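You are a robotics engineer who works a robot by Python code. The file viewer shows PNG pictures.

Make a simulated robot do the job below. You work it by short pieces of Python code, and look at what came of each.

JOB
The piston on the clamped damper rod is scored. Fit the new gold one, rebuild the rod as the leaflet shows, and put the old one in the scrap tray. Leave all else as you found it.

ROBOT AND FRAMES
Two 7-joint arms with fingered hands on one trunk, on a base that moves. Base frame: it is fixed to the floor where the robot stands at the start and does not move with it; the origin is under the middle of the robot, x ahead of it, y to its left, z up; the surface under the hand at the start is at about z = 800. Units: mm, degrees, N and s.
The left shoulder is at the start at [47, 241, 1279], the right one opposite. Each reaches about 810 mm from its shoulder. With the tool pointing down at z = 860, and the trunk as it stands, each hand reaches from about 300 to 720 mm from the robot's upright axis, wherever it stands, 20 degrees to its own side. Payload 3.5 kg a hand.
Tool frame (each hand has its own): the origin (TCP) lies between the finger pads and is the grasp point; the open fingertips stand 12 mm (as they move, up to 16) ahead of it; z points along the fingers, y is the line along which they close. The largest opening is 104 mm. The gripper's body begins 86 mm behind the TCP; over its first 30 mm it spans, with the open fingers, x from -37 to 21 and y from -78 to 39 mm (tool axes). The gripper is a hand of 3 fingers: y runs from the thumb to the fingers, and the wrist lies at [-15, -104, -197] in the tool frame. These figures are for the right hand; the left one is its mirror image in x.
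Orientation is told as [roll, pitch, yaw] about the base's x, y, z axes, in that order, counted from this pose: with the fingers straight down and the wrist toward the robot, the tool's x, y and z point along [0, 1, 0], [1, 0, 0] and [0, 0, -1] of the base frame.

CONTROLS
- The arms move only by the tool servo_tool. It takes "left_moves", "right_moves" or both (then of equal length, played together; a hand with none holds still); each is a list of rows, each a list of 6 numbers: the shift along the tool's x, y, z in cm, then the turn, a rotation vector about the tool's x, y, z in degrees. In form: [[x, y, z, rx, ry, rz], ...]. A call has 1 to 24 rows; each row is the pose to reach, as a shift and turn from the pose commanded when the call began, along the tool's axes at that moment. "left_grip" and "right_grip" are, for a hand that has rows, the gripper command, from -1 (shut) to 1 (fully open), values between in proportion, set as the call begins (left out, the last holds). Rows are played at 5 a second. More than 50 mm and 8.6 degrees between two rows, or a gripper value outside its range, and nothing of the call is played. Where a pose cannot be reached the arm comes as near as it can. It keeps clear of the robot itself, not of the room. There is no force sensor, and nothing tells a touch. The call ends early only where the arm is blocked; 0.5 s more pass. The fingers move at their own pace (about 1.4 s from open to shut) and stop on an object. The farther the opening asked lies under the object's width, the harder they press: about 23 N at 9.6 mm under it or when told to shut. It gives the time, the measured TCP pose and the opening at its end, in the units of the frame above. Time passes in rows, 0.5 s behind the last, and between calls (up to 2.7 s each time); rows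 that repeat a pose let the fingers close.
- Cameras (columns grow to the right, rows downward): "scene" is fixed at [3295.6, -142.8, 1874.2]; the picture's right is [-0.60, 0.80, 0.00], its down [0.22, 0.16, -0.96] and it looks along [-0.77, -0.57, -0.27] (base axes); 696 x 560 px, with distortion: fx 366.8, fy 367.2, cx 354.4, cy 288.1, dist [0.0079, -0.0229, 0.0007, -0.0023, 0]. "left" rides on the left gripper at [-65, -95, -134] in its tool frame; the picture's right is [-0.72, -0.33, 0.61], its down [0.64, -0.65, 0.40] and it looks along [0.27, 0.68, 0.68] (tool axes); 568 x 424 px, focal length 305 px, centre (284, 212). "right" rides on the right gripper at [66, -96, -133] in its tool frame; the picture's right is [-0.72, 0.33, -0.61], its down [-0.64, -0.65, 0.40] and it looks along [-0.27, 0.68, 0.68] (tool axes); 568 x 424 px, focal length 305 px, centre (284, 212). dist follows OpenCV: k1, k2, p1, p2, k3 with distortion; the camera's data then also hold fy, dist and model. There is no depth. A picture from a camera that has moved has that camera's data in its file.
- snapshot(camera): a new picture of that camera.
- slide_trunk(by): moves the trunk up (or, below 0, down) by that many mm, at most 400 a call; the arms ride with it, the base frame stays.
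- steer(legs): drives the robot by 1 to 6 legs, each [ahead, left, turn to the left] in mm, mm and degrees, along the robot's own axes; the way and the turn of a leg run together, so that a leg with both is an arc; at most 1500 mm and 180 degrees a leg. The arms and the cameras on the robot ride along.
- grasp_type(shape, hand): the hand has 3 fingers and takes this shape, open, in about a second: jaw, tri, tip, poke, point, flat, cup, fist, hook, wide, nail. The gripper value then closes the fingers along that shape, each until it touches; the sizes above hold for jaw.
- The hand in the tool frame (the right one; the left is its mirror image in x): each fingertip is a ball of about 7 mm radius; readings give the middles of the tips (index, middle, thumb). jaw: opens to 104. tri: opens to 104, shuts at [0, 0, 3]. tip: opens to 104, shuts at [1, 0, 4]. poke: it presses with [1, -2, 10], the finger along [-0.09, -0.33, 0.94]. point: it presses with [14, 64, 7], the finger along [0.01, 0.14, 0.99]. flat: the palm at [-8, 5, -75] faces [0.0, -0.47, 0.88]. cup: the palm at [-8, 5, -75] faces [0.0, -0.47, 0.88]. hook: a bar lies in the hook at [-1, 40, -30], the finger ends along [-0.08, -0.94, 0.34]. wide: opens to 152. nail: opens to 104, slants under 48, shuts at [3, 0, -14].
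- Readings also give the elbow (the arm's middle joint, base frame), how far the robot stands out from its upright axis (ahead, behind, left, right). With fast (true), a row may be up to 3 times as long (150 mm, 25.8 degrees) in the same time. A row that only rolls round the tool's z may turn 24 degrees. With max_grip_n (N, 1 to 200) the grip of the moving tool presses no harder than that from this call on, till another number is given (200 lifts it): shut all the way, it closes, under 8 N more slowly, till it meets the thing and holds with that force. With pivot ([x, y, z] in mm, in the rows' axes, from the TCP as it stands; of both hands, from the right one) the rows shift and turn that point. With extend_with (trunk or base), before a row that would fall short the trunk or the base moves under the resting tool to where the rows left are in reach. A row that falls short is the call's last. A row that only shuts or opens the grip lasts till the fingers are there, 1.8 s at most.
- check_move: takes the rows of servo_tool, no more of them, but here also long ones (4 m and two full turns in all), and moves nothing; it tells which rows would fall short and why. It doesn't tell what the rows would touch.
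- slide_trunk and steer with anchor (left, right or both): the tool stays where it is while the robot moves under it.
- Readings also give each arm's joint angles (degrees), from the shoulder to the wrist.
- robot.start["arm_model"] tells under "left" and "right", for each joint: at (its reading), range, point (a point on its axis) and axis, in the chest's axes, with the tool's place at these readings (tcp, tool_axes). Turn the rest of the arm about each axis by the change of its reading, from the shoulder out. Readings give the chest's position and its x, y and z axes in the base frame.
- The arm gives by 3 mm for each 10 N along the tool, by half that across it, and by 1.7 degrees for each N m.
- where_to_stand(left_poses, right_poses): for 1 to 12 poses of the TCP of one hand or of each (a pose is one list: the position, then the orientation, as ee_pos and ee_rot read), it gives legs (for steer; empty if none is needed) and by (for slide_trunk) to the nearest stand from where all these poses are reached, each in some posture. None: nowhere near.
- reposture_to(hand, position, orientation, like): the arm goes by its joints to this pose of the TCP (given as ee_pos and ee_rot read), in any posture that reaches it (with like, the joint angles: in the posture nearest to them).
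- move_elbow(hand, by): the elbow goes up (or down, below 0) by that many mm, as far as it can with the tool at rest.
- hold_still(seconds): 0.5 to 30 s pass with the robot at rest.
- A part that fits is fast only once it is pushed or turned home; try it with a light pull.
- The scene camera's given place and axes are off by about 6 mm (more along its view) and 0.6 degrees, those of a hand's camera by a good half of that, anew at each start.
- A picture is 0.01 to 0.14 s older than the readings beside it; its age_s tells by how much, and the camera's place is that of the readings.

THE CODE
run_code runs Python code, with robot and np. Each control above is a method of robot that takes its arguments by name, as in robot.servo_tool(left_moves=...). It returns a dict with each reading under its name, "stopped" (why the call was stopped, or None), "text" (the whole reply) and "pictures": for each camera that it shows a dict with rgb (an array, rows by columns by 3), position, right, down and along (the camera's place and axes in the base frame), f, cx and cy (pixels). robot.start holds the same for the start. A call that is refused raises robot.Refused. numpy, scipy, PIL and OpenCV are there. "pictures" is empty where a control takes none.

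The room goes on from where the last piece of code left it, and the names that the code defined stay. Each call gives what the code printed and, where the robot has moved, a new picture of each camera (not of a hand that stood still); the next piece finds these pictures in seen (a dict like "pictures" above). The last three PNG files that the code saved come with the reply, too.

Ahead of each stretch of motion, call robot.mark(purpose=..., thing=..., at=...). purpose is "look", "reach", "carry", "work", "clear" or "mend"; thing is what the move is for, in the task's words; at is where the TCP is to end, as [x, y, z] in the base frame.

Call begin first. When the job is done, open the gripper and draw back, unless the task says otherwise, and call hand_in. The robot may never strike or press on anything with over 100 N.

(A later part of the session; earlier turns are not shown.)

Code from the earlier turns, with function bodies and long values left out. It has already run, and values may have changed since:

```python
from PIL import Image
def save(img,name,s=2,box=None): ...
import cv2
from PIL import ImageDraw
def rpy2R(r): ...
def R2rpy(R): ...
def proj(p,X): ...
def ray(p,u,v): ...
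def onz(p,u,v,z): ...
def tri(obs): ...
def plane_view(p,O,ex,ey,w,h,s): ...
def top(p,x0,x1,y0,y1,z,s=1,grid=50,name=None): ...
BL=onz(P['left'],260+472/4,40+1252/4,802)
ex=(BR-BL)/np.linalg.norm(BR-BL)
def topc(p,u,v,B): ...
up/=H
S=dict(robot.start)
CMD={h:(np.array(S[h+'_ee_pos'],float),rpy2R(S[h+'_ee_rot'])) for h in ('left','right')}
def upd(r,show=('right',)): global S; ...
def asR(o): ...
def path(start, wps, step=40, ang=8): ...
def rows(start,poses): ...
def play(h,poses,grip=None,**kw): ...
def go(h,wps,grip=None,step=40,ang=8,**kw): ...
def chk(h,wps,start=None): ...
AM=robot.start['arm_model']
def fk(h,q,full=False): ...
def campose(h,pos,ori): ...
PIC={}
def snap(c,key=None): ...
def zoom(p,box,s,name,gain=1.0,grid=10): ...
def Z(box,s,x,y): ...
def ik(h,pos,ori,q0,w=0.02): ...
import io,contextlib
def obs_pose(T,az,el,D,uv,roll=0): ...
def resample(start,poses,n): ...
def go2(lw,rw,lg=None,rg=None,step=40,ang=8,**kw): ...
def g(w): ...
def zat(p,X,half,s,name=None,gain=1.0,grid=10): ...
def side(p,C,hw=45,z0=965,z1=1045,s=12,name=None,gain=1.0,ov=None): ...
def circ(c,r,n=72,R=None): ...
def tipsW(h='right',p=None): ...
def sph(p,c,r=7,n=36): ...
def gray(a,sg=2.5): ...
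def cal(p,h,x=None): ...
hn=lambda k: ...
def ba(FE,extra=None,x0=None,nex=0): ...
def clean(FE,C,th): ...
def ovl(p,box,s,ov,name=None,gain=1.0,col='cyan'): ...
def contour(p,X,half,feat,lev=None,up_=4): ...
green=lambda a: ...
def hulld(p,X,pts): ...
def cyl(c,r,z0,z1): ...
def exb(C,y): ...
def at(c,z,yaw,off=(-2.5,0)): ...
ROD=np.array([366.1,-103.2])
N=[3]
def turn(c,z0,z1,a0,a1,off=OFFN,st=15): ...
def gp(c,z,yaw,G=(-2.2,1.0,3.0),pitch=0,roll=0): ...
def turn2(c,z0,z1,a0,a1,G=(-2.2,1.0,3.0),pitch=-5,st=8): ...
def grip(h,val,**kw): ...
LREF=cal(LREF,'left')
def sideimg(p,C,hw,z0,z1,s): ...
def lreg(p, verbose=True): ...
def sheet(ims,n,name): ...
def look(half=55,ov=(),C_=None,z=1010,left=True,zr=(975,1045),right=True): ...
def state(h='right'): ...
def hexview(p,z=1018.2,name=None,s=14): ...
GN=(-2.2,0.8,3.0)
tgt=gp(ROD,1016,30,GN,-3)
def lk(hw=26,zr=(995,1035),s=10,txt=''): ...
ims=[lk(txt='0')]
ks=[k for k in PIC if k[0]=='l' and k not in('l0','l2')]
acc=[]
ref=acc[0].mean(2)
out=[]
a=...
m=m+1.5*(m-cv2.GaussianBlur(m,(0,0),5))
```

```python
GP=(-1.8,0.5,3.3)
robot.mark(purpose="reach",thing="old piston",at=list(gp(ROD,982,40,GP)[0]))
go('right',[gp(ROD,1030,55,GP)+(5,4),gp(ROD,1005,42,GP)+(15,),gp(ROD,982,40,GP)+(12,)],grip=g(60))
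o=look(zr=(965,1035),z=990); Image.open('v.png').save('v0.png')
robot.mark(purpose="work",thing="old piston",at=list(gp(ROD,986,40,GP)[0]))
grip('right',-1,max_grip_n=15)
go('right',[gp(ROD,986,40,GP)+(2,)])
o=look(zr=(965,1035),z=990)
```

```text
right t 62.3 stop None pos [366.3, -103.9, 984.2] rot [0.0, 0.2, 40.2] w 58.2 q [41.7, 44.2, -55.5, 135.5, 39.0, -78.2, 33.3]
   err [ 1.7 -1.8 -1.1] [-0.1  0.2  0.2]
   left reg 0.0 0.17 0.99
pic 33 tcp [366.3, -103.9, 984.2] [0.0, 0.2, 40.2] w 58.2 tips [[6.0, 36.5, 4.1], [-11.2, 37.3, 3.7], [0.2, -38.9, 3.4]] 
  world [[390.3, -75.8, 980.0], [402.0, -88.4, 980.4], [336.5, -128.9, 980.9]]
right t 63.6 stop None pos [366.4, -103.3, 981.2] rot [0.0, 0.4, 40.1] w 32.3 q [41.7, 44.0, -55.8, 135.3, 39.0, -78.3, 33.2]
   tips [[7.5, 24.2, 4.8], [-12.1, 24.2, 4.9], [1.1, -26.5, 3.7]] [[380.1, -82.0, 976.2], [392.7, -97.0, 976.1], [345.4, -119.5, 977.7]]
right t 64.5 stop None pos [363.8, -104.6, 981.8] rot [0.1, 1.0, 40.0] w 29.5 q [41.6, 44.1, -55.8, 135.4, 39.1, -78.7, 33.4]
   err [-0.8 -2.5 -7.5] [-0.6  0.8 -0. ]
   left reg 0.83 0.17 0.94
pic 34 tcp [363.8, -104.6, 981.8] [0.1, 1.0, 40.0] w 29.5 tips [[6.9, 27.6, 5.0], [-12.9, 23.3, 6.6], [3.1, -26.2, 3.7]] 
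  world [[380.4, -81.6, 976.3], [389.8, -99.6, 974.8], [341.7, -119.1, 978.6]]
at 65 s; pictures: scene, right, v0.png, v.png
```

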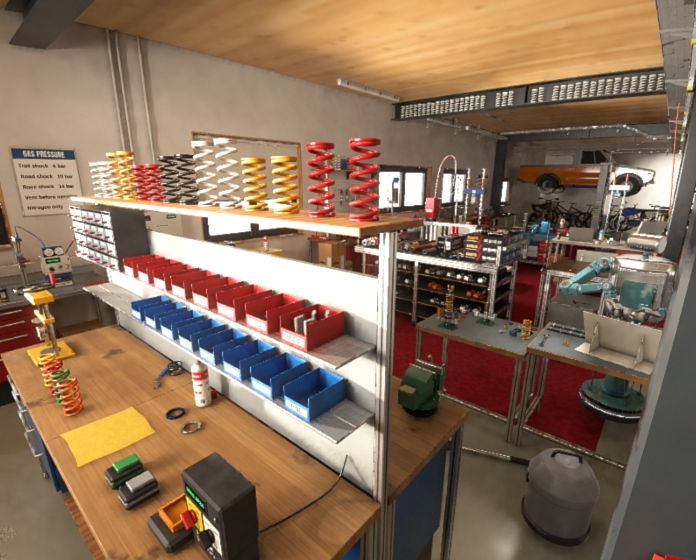

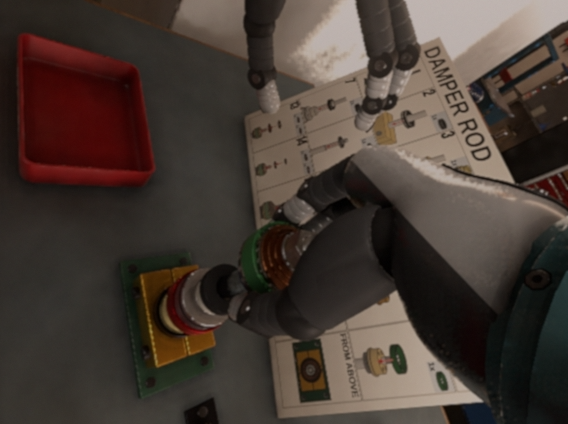

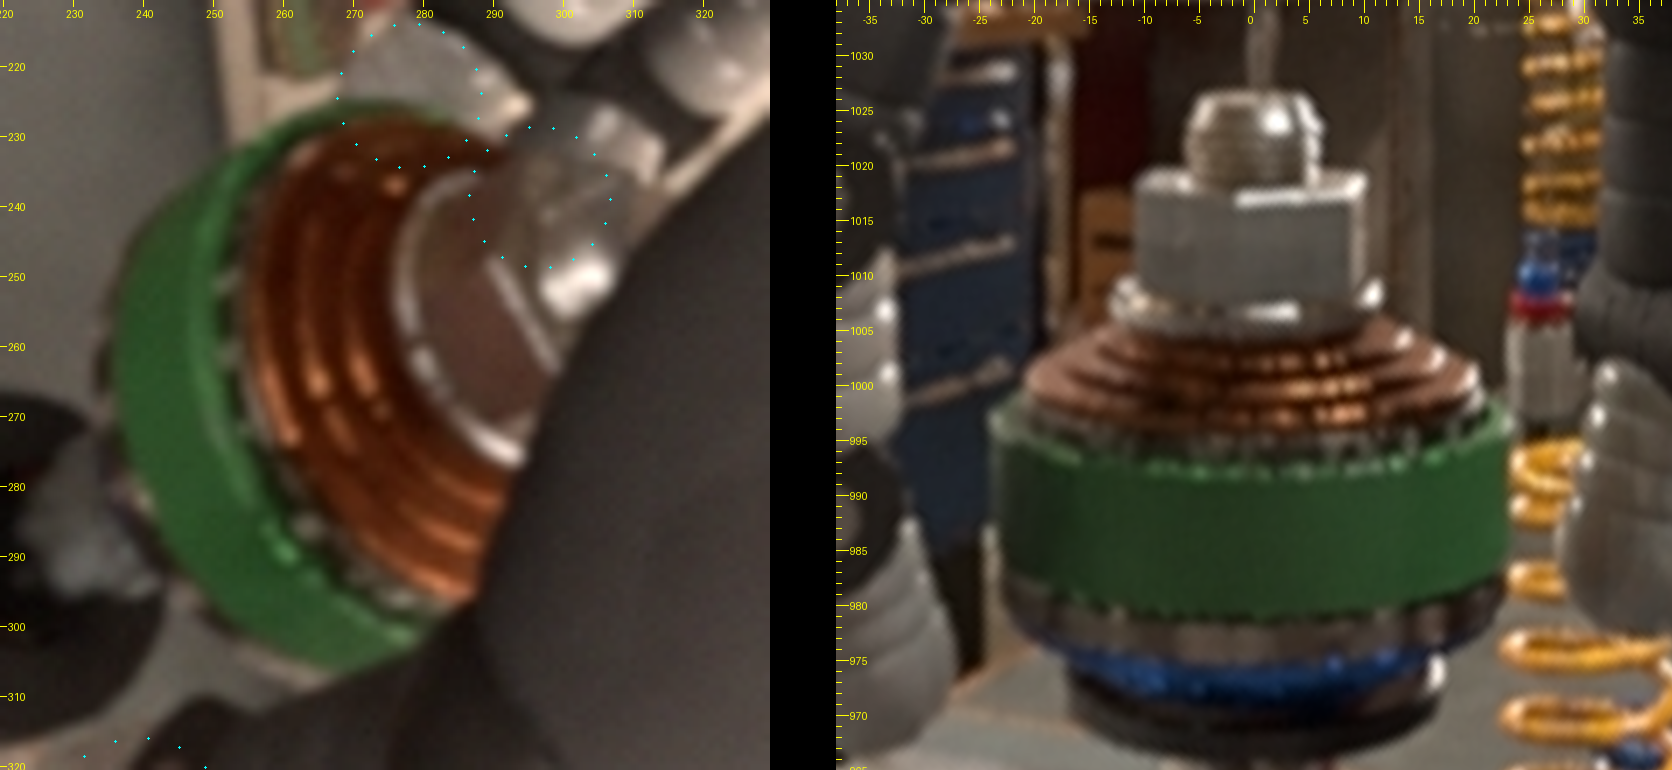

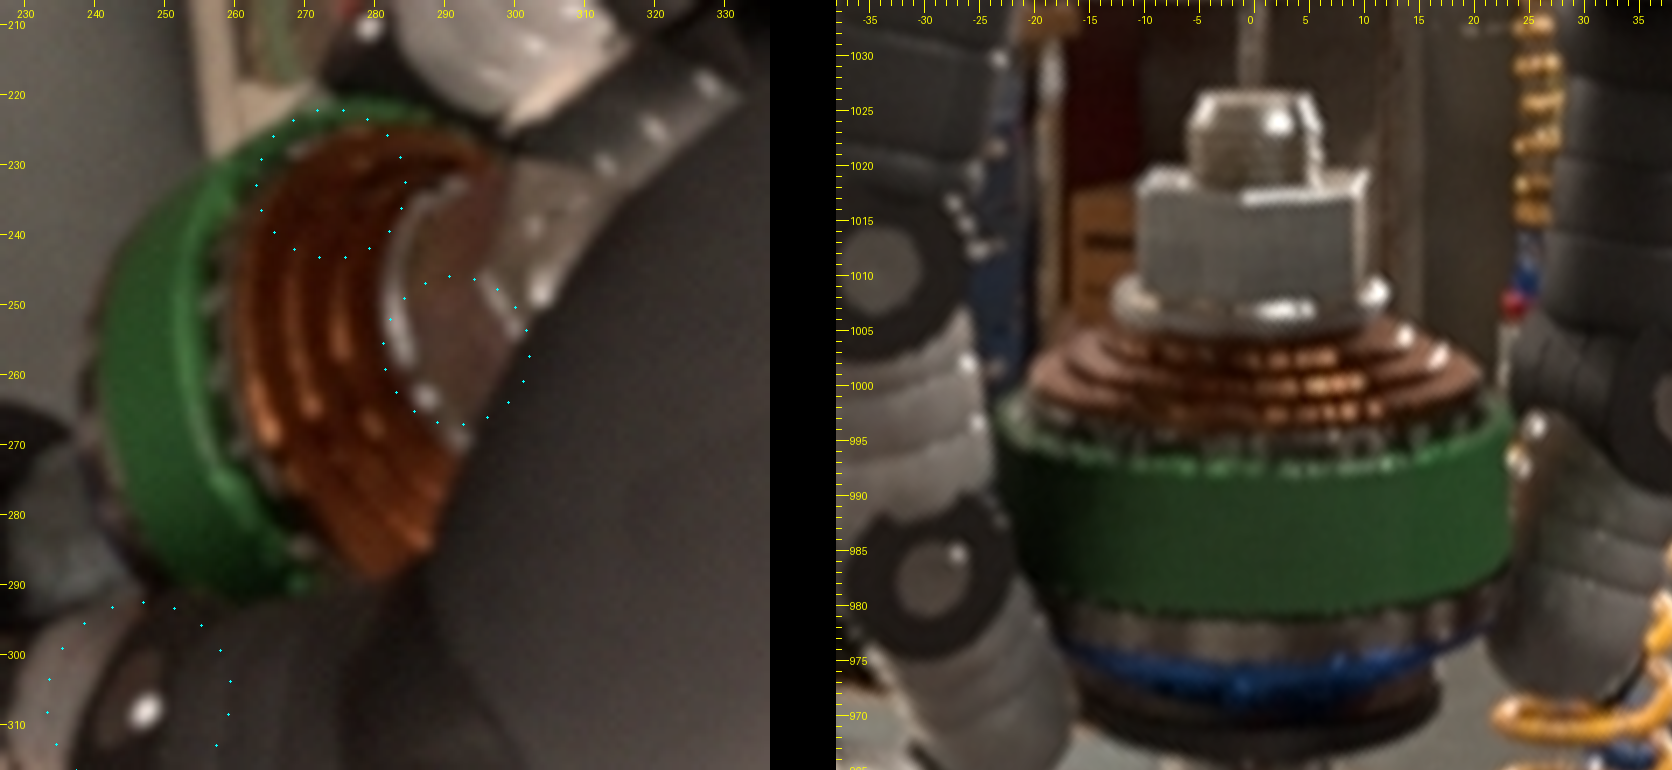

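```python
robot.mark(purpose="clear",thing="old piston",at=list(gp(ROD,1016,30,GP)[0]))
go('right',[gp(ROD,980,40,GP),gp(ROD,980,40,GP),gp(ROD,980,40,GP)],grip=g(66))
print(S['right_fingertips'])
GL=np.array([3.6,-0.6,-6.5])
go('right',[gp(ROD,1008.8,30,GL)+(10,)])
r=upd(robot.grasp_type(shape='nail',hand='right'))
robot.mark(purpose="work",thing="nut on the damper rod",at=list(gp(ROD,1008.8,70,GL)[0]))
grip('right',g(28))
grip('right',-1,max_grip_n=11)
ims=[lk(txt='30')]
a=30
for k in range(3):
    play('right',turn2(ROD,1008.8,1008.8,a,a+12,GL,0,st=1.5)); a+=12
    print(S['right_fingertips']); ims.append(lk(txt=str(a)))
sheet(ims,2,'a.png')
o=look()
```

```text
right t 65.5 stop None pos [363.1, -104.0, 982.8] rot [-0.2, 0.1, 40.1] w 66.1 q [41.3, 44.4, -55.6, 135.9, 38.6, -78.2, 33.4]
   err [-1.5 -1.9 -0.5] [-0.2 -0.1  0.1]
[[6.2, 40.7, 4.4], [-11.5, 40.0, 3.9], [-0.2, -40.9, 2.5]]
right t 66.3 stop None pos [368.8, -107.1, 1002.7] rot [0.1, 0.1, 29.9] w 66.1 q [42.4, 41.5, -54.1, 138.6, 34.6, -87.6, 43.7]
   err [ 0.4 -1.1  0.4] [ 0.   0.1 -0.1]
right t 67.2 stop None pos [368.4, -106.9, 1002.7] rot [-0.1, 0.0, 30.0] w 91.1 q [42.4, 41.4, -54.1, 138.6, 34.6, -87.6, 43.6]
right t 69.2 stop None pos [368.7, -107.0, 1002.6] rot [-0.1, 0.0, 30.0] w 28.2 q [42.4, 41.4, -54.1, 138.6, 34.6, -87.6, 43.5]
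   tips [[2.4, 20.8, -14.2], [-9.4, -4.3, -47.4], [1.9, -22.0, -15.4]] [[385.5, -94.5, 1016.8], [369.6, -117.2, 1050.0], [348.7, -116.3, 1018.0]]
right t 70.3 stop None pos [368.3, -107.0, 1002.9] rot [-0.1, 0.0, 30.0] w 19.8 q [42.5, 41.4, -54.1, 138.6, 34.6, -87.7, 43.6]
   tips [[1.7, 18.4, -13.4], [-9.4, -4.3, -47.4], [3.2, -14.2, -15.9]] [[383.4, -96.3, 1016.3], [369.2, -117.2, 1050.3], [354.4, -111.3, 1018.8]]
right t 72.4 stop None pos [368.7, -107.1, 1001.9] rot [-0.4, -0.3, 42.0] w 16.1 q [43.8, 44.8, -53.4, 136.2, 43.4, -79.2, 31.2]
   err [-0.3 -1.6 -0.4] [-0.1 -0.5 -0. ]
[[2.7, 16.6, -13.9], [-8.3, -3.3, -58.1], [3.2, -14.2, -15.9]]
right t 74.3 stop None pos [371.5, -107.6, 1002.0] rot [-0.1, 0.1, 54.1] w 12.7 q [45.9, 46.8, -53.3, 132.2, 54.2, -73.0, 16.6]
   err [ 2.1 -2.8 -0.3] [-0.1 -0.   0.1]
[[3.0, 13.1, -14.0], [-8.3, -3.3, -58.1], [0.9, -12.4, -16.1]]
right t 76.4 stop None pos [373.5, -107.0, 1000.6] rot [0.3, -0.4, 65.8] w 9.4 q [47.8, 47.3, -53.5, 127.3, 65.1, -69.0, 0.6]
   err [ 3.9 -2.9 -1.7] [ 0.5  0.1 -0.2]
[[2.9, 11.9, -14.3], [-8.3, -3.3, -58.1], [1.5, -9.1, -15.3]]
   left reg 0.67 0.17 0.96
pic 39 tcp [373.5, -107.0, 1000.6] [0.3, -0.4, 65.8] w 9.4 tips [[2.9, 11.9, -14.3], [-8.3, -3.3, -58.1], [1.5, -9.1, -15.3]] 
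  world [[375.8, -95.1, 1015.0], [379.8, -113.9, 1058.6], [368.4, -114.8, 1015.8]]
at 77 s; pictures: scene, right, a.png, v.png
```

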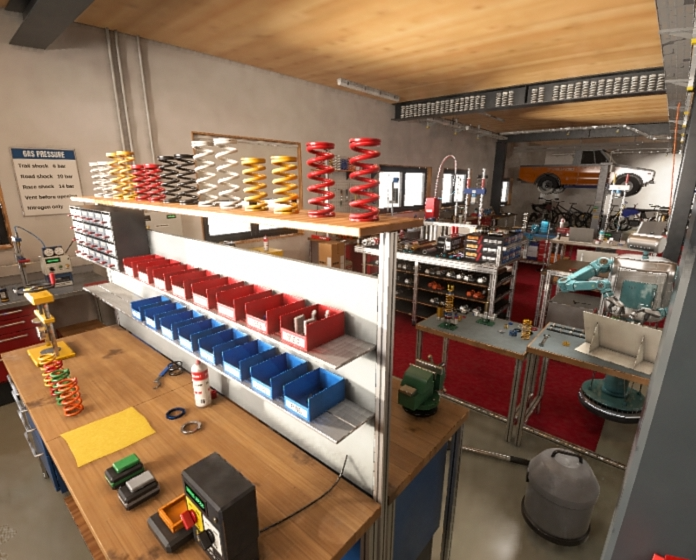

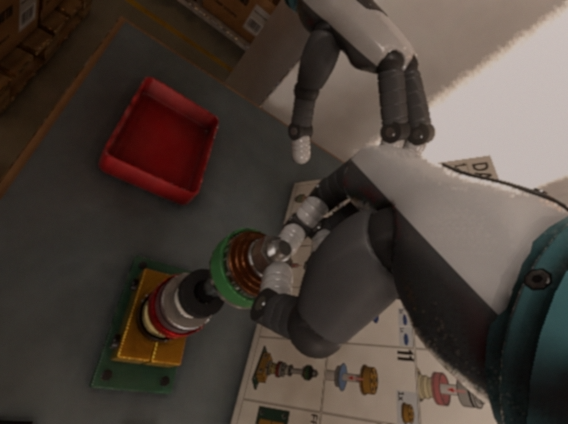

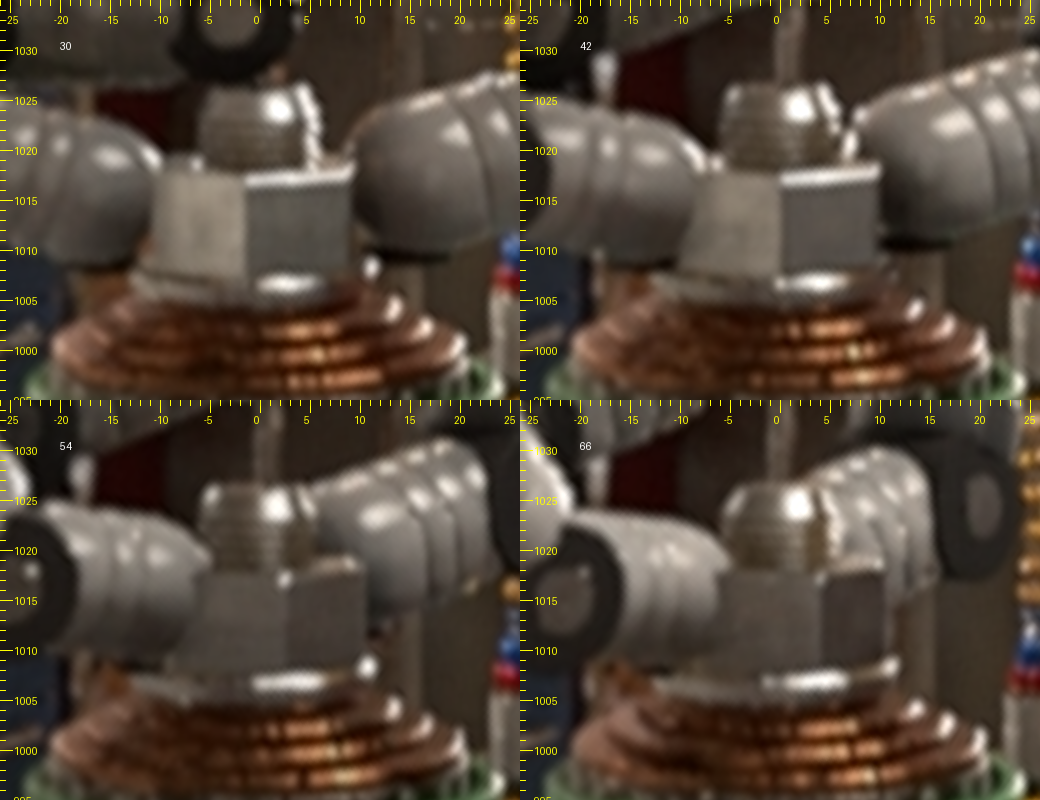

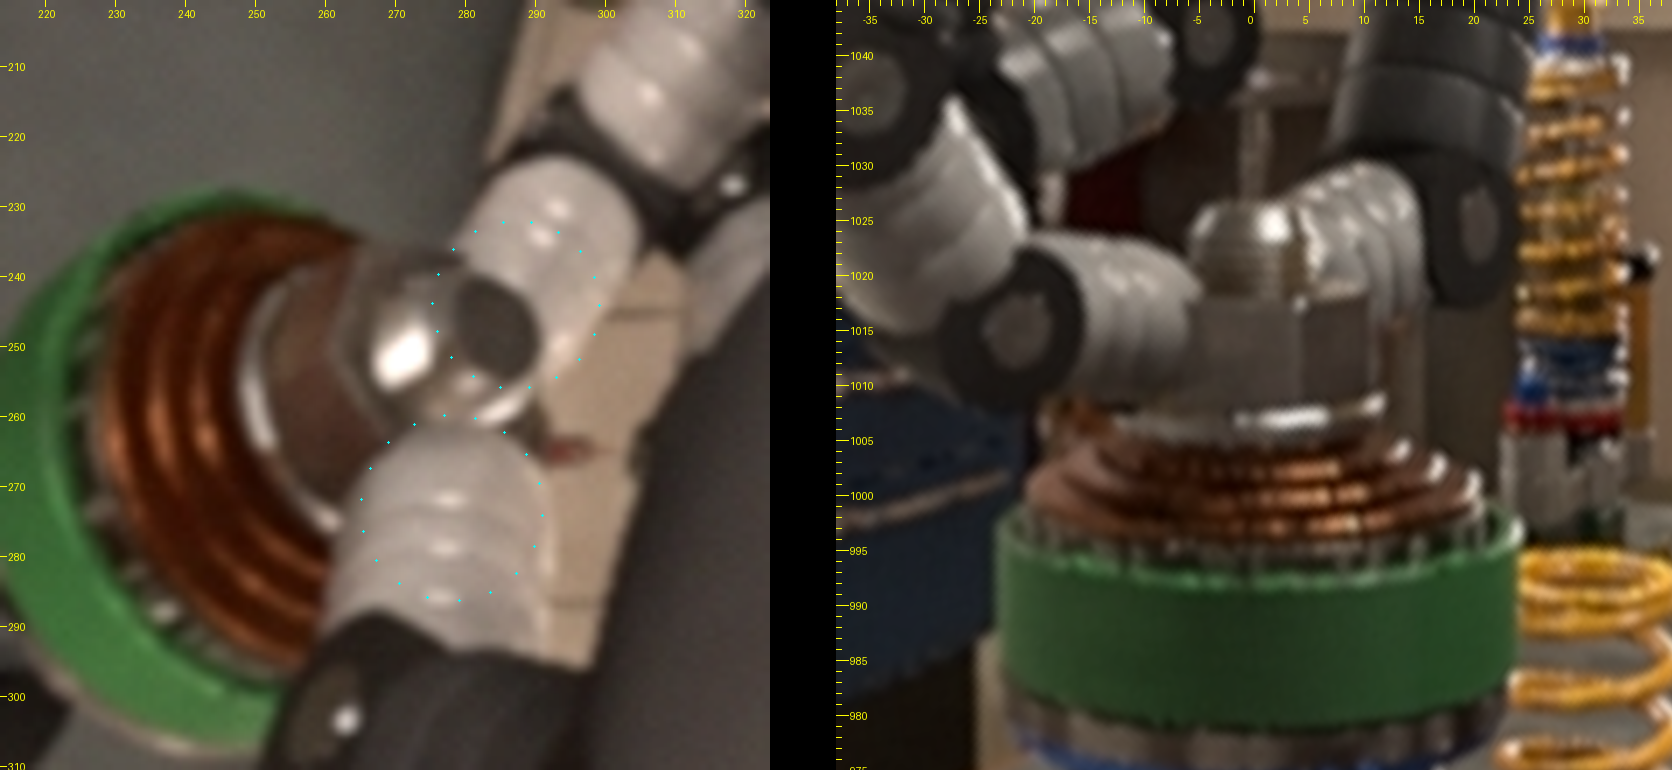

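```python
GL=np.array([2.7,-0.6,-6.5])
robot.mark(purpose="work",thing="nut on the damper rod",at=list(gp(ROD,1009,74,GL)[0]))
grip('right',g(27),max_grip_n=200)
play('right',turn2(ROD,1009,1009,66,44,GL,0,st=12))
ims=[lk(txt='open')]
grip('right',-1,max_grip_n=7)
a=44
for k in range(3):
    play('right',turn2(ROD,1009,1009,a,a+12,GL,0,st=4)); a+=12
    print(S['right_fingertips']); ims.append(lk(txt=str(a)))
sheet(ims,2,'a.png')
o=look()
```

```text
right t 78.4 stop None pos [370.9, -104.9, 1001.3] rot [-0.1, -0.1, 66.0] w 27.4 q [47.9, 47.2, -53.7, 128.1, 64.4, -69.6, 1.3]
   tips [[1.7, 20.6, -14.0], [-9.1, -4.4, -48.7], [2.4, -20.9, -14.3]] [[377.7, -85.4, 1015.3], [377.3, -112.7, 1050.0], [360.2, -123.0, 1015.6]]
right t 79.4 stop None pos [367.9, -105.2, 1001.8] rot [0.0, 0.0, 43.9] w 27.5 q [44.3, 45.0, -53.5, 135.5, 45.3, -78.0, 29.1]
   err [-0.5 -0.5 -0.7] [ 0.   0.  -0.1]
right t 80.9 stop None pos [369.5, -104.7, 1002.2] rot [0.1, -0.1, 44.1] w 15.2 q [44.4, 45.0, -53.5, 135.4, 45.5, -77.9, 28.9]
   tips [[2.3, 14.8, -14.4], [-9.2, -3.7, -54.3], [2.7, -14.4, -15.7]] [[378.5, -92.8, 1016.6], [373.2, -114.0, 1056.5], [357.3, -112.8, 1017.9]]
right t 82.0 stop None pos [369.6, -104.2, 1002.6] rot [0.0, 0.0, 55.7] w 15.0 q [46.4, 46.6, -53.6, 131.9, 55.4, -72.4, 15.0]
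   err [0.9 0.  0.1] [ 0.   0.  -0.3]
[[3.1, 15.2, -12.9], [-8.3, -2.7, -54.8], [2.3, -15.7, -14.7]]
right t 83.1 stop None pos [369.0, -103.5, 1003.7] rot [0.1, -0.2, 68.0] w 12.8 q [48.6, 47.1, -54.1, 127.4, 66.2, -69.3, -0.9]
   err [0.2 0.2 1.2] [0.2 0.  0. ]
[[3.2, 12.5, -12.4], [-8.9, -1.9, -57.9], [2.7, -15.6, -14.8]]
right t 84.0 stop None pos [369.2, -103.2, 1003.7] rot [0.0, -0.4, 79.9] w 12.5 q [50.8, 46.2, -54.6, 122.5, 76.2, -69.6, -16.7]
   err [ 0.3 -0.1  1.2] [ 0.4 -0.1 -0.1]
[[3.2, 12.5, -12.4], [-8.9, -1.9, -57.9], [3.7, -14.2, -16.6]]
   left reg 0.17 0.0 0.97
pic 44 tcp [369.2, -103.2, 1003.7] [0.0, -0.4, 79.9] w 12.5 tips [[3.2, 12.5, -12.4], [-8.9, -1.9, -57.9], [3.7, -14.2, -16.6]] 
  world [[368.2, -90.4, 1016.2], [377.6, -107.0, 1061.6], [363.0, -116.6, 1020.2]]
at 84 s; pictures: scene, right, a.png, v.png
```

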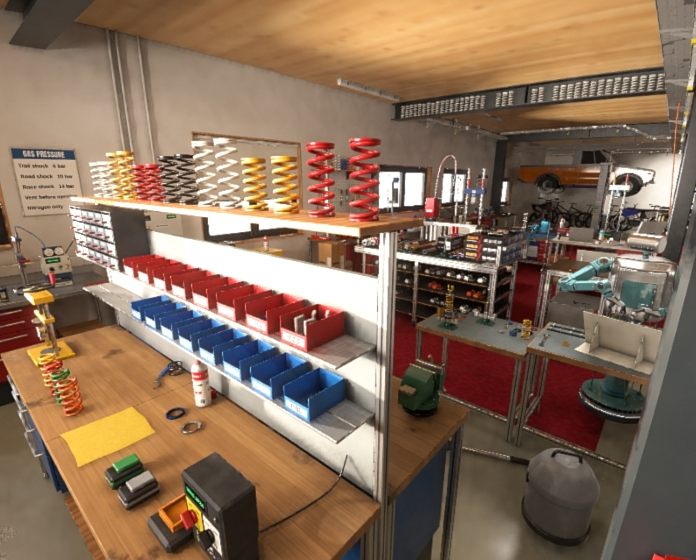

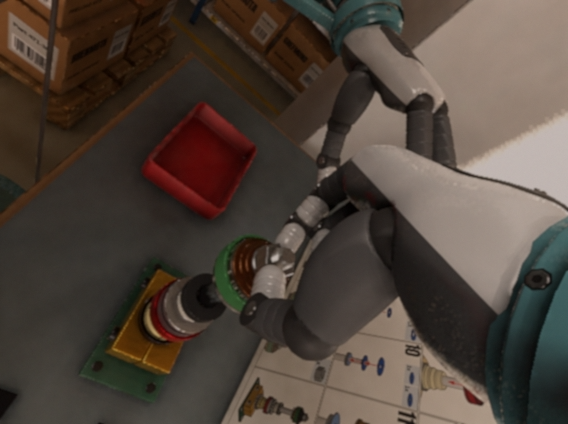

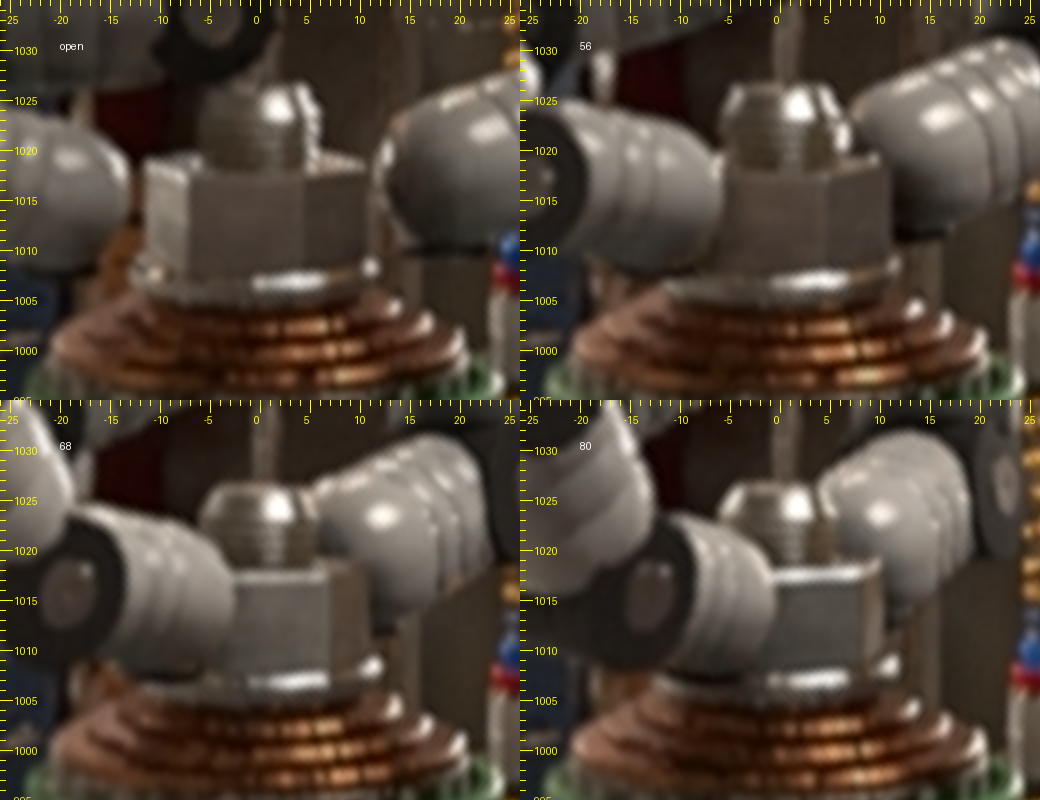

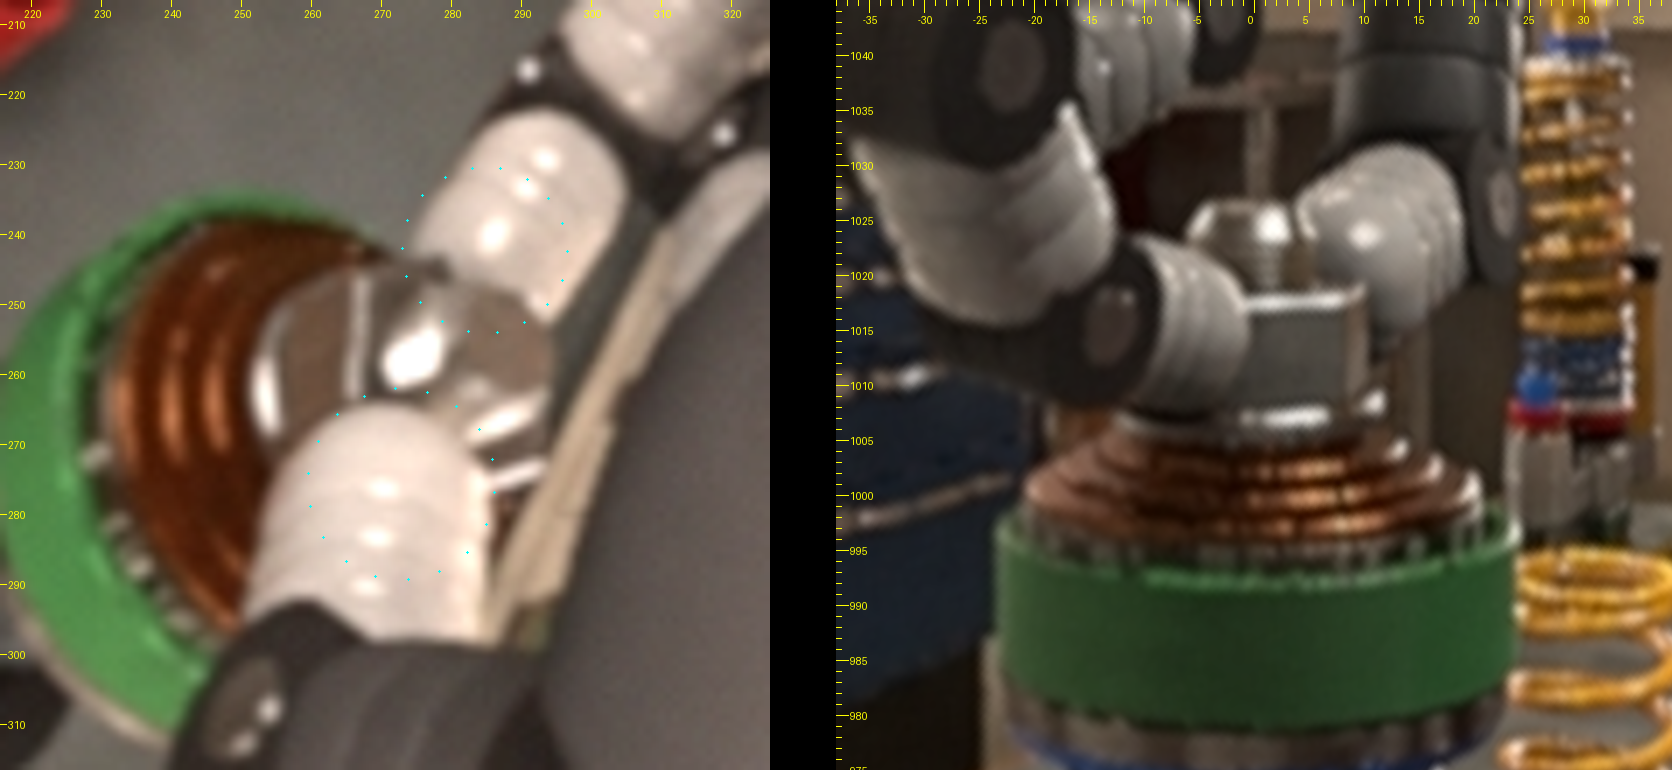

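```python
robot.mark(purpose="work",thing="nut on the damper rod",at=list(gp(ROD,1009,146,GL)[0]))
play('right',turn2(ROD,1008.8,1009.0,80,146,GL,0,st=9))
o=look()
q0=np.array(S['right_joint angles'])
for dz,dx in [(0,0),(100,0),(200,0),(100,80),(180,80)]:
    out=[]
    for sgn in (1,-1):
        q=np.array([50.8,46.2,-54.6,122.5,76.2,-69.6,-16.7]); last=80
        for a in range(80,80+sgn*150,sgn*8):
            p_,o_=gp(ROD,1012,a,GL); q,e=ik('right',p_+[dx,0,-dz],o_,q)
            rg=np.array(AM['right']['range'])
            if e>0.5 or np.min(np.minimum(q-rg[:,0],rg[:,1]-q))<3: break
            last=a; ql=q
        out.append((last,np.round(ql)))
    print(dz,dx,out)
```

```text
right t 85.9 stop None pos [367.5, -101.2, 1002.6] rot [-0.1, -0.3, 145.8] w 12.5 q [63.7, 29.0, -62.5, 95.4, 101.9, -99.2, -81.4]
   err [ 0.4 -0.6  0.1] [ 0.3  0.2 -0.2]
   left reg 0.17 0.17 0.97
pic 45 tcp [367.5, -101.2, 1002.6] [-0.1, -0.3, 145.8] w 12.5 tips [[2.7, 13.4, -12.6], [-8.9, -1.9, -57.9], [4.6, -14.6, -15.1]] 
  world [[354.9, -96.0, 1015.3], [374.3, -95.2, 1060.5], [377.0, -113.3, 1017.6]]
0 0 [(168, array([  67.,   22.,  -65.,   90.,  101., -111.,  -98.])), (8, array([  41.,   32.,  -56.,  140.,   21., -107.,   61.]))]
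100 0 [(200, array([  65.,   14.,  -81.,   78.,   89., -112., -133.])), (-24, array([  17.,   15.,  -51.,  124.,  -17., -109.,   68.]))]
200 0 [(224, array([  61.,    6.,  -96.,   64.,   76., -104., -159.])), (-64, array([  3., -13., -31.,  94., -49., -99.,  87.]))]
100 80 [(192, array([  70.,    3.,  -79.,   46.,   85., -112., -147.])), (-40, array([  29.,    8.,  -48.,  104.,  -15., -111.,   78.]))]
180 80 [(168, array([  65.,   -5.,  -75.,   18.,   85.,  -98., -147.])), (-64, array([  21.,   -9.,  -33.,   81.,  -36., -103.,   91.]))]
at 86 s; pictures: scene, right, v.png
```

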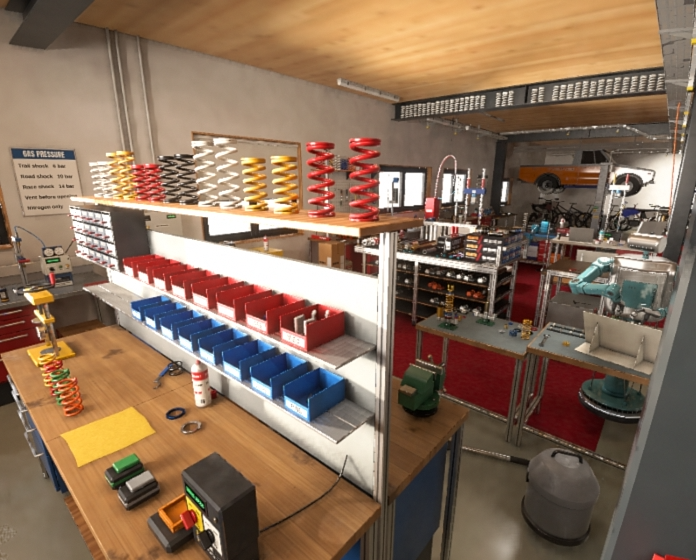

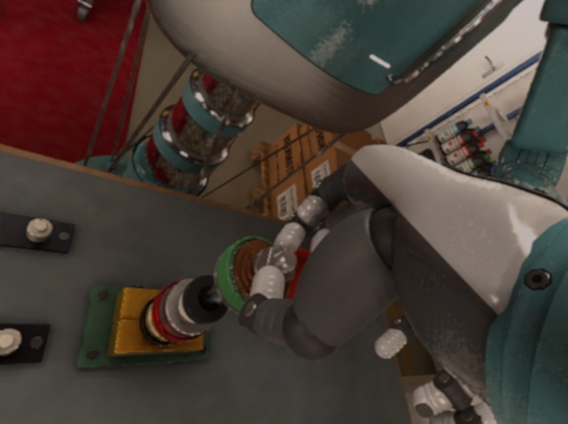

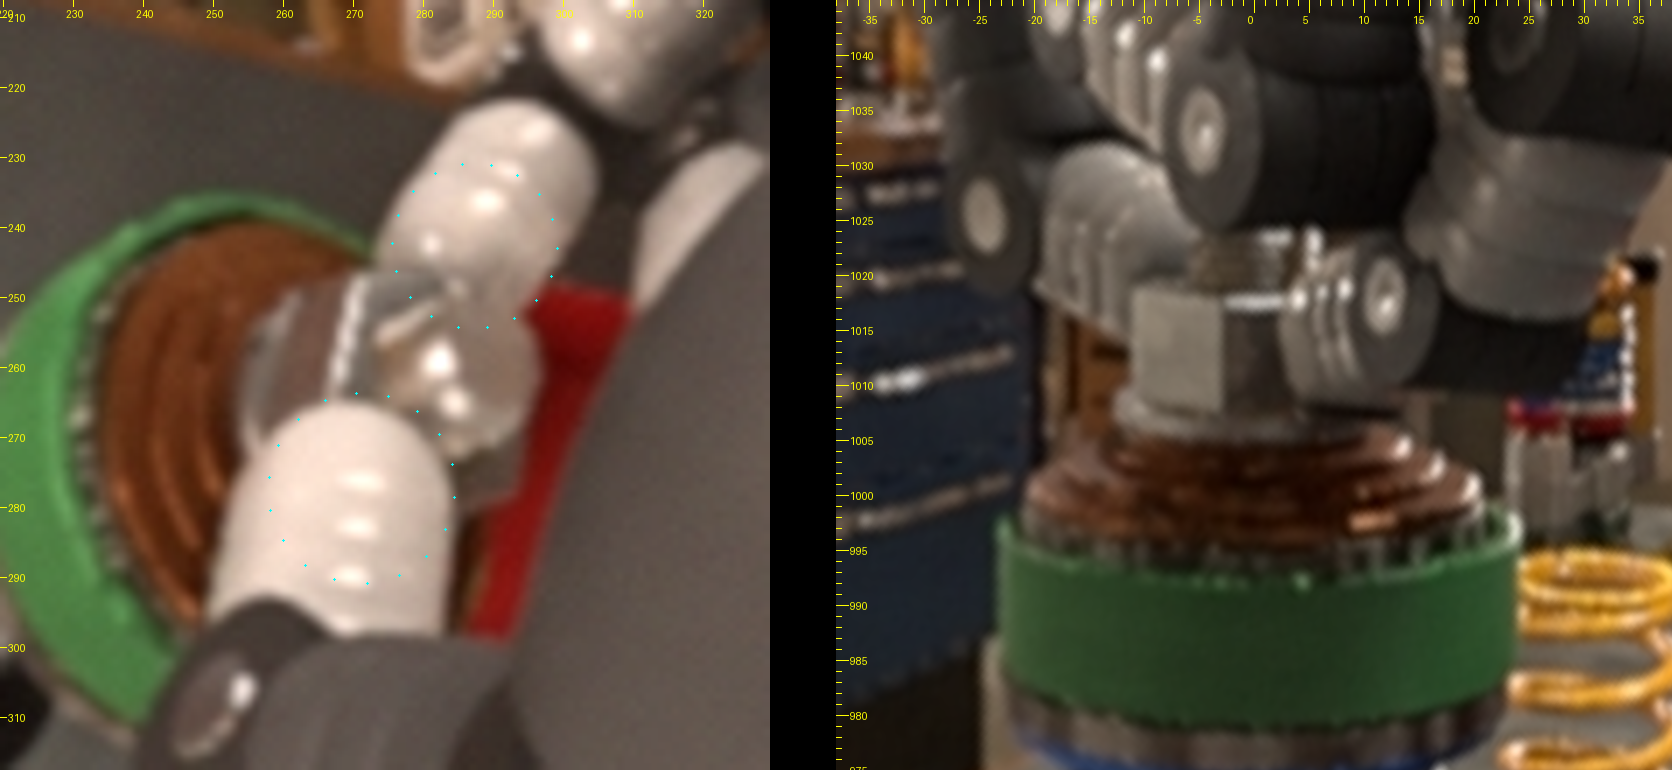

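```python
def stroke(z0,z1,a0,a1,aprev,F=8,st=7,G=None,wopen=26,txt=''):
    G=GL if G is None else G
    with contextlib.redirect_stdout(io.StringIO()) as f:
        hold=[CMD['right']]*3
        play('right',hold+turn2(ROD,z0,z0,aprev,a0,G,0,st=20),grip=g(wopen),max_grip_n=200)
        im=lk(txt=txt)
        grip('right',-1,max_grip_n=F); w0=S['right_gripper_width']
        r=play('right',turn2(ROD,z0,z1,a0,a1,G,0,st=st))
    print('stroke t',S['clock'],'stop',r['stopped'],'w',w0,S['right_gripper_width'],'err',np.round(np.array(S['right_ee_pos'])-CMD['right'][0],1),S['right_fingertips'][0],S['right_fingertips'][2])
    return im
robot.mark(purpose="work",thing="nut on the damper rod",at=list(gp(ROD,1010,146,GL)[0]))
ims=[stroke(1009,1009.4,26,146,146,txt='a')]
ims.append(lk())
ims.append(stroke(1009.3,1009.8,26,146,146,txt='b'))
ims.append(lk())
sheet(ims,2,'a.png')
o=look()
```

```text
stroke t 94.5 stop None w 18.1 15.0 err [ 0.2 -0.3  2. ] [3.3, 14.4, -14.3] [2.8, -16.1, -14.9]
stroke t 103.4 stop None w 15.3 14.5 err [0.7 0.  0.2] [3.0, 14.0, -14.1] [2.6, -16.0, -14.9]
   left reg 0.17 0.0 0.97
pic 50 tcp [367.8, -100.6, 1003.5] [-0.1, -0.3, 146.3] w 14.5 tips [[3.0, 14.0, -14.1], [-7.9, -3.4, -58.4], [2.6, -16.0, -14.9]] 
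  world [[354.5, -95.4, 1017.7], [375.2, -96.2, 1061.9], [379.7, -111.7, 1018.3]]
at 103 s; pictures: scene, a.png, v.png
```

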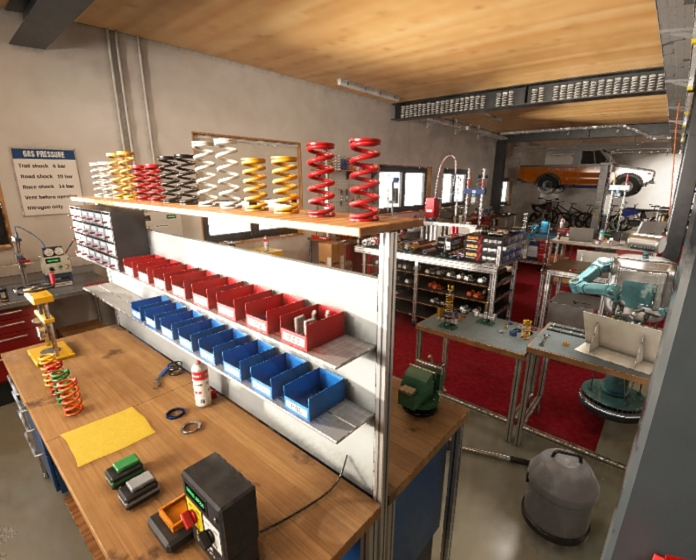

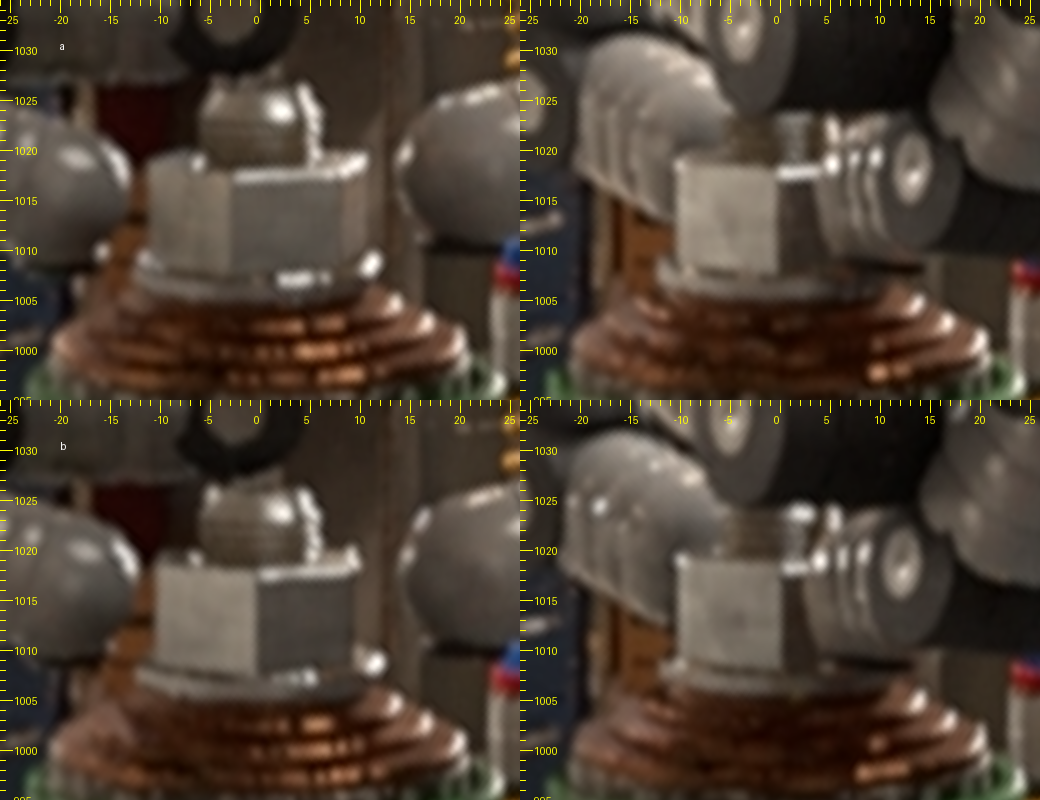

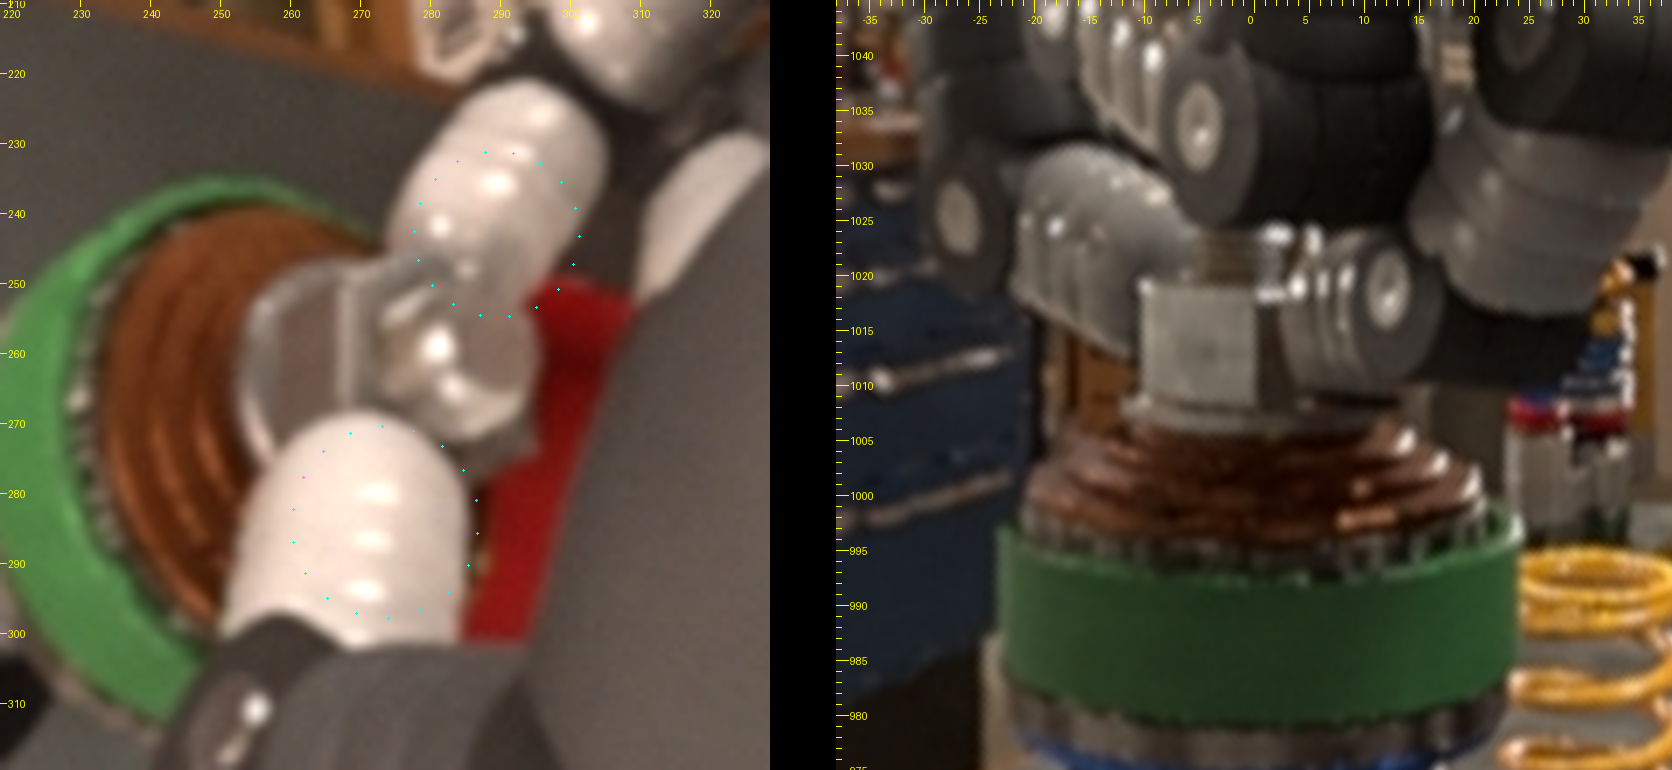

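```python
robot.mark(purpose="work",thing="nut on the damper rod",at=list(gp(ROD,1010,86,GL)[0]))
play('right',[CMD['right']]*3+turn2(ROD,1010,1010,146,86,GL,0,st=20),grip=g(30),max_grip_n=200)
r=robot.slide_trunk(by=110,anchor='both'); upd(r,('left','right')); print(r['text'])
print(robot.check_move(right_moves=rows(CMD['right'],turn2(ROD,1010,1010,86,-5,GL,0,st=20)+turn2(ROD,1010,1010,-5,180,GL,0,st=12)))['text'])
o=look()
```

```text
right t 105.9 stop None pos [367.9, -103.8, 1003.0] rot [0.2, -0.1, 86.0] w 29.5 q [56.2, 47.0, -60.0, 120.1, 82.3, -67.9, -23.2]
   err [-0.9 -1.  -0.5] [0.1 0.2 0. ]
left t 108.1 stop None pos [434.0, 2.7, 1013.5] rot [0.1, -43.0, -55.1] w 63.3 q [27.3, 35.1, -64.1, 97.0, 5.4, 0.7, 33.3]
right t 108.1 stop None pos [367.0, -103.6, 1001.2] rot [0.3, -0.1, 86.3] w 29.5 q [45.4, 43.1, -67.0, 105.7, 77.4, -56.8, -36.6]
clock: 108.1
left_ee_pos: [434.0, 2.7, 1013.5]
left_ee_rot: [0.1, -43.0, -55.1]
left_gripper_width: 63.3
left_shape: jaw
left_fingertips: [[-6.3, 38.5, 3.5], [10.6, 37.8, 3.7], [0.5, -39.0, 3.5]]
left_joint angles: [27.3, 35.1, -64.1, 97.0, 5.4, 0.7, 33.3]
left_elbow: [155.8, 391.4, 1160.0]
right_ee_pos: [367.0, -103.6, 1001.2]
right_ee_rot: [0.3, -0.1, 86.3]
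right_gripper_width: 29.5
right_shape: nail
right_fingertips: [[2.7, 21.8, -13.7], [-7.5, -2.7, -46.4], [1.5, -22.9, -14.6]]
right_joint angles: [45.4, 43.1, -67.0, 105.7, 77.4, -56.8, -36.6]
right_elbow: [204.2, -424.0, 1224.1]
trunk travel left (down, up): [-485.0, 269.0]
robot x, y, heading: [0.8, 0.4, -0.0]
stands out: [474.0, 240.0, 467.0, 500.0]
chest position: [9.8, -0.4, 1389.6]
chest axes: [[0.9996, 0.0, -0.0275], [0.0, 1.0, 0.0], [0.0275, 0.0, 0.9996]]
every row is in reach
right fingertips at the last pose, as now bent (base frame): [[343.0, -104.0, 1017.0], [367.0, -93.0, 1050.0], [388.0, -103.0, 1018.0]]
   left reg -0.67 0.67 0.95
pic 51 tcp [367.0, -103.6, 1001.2] [0.3, -0.1, 86.3] w 29.5 tips [[2.7, 21.8, -13.7], [-7.5, -2.7, -46.4], [1.5, -22.9, -14.6]] 
  world [[365.8, -81.7, 1015.0], [374.5, -106.9, 1047.6], [364.1, -126.4, 1015.8]]
at 108 s; pictures: scene, right, v.png
```

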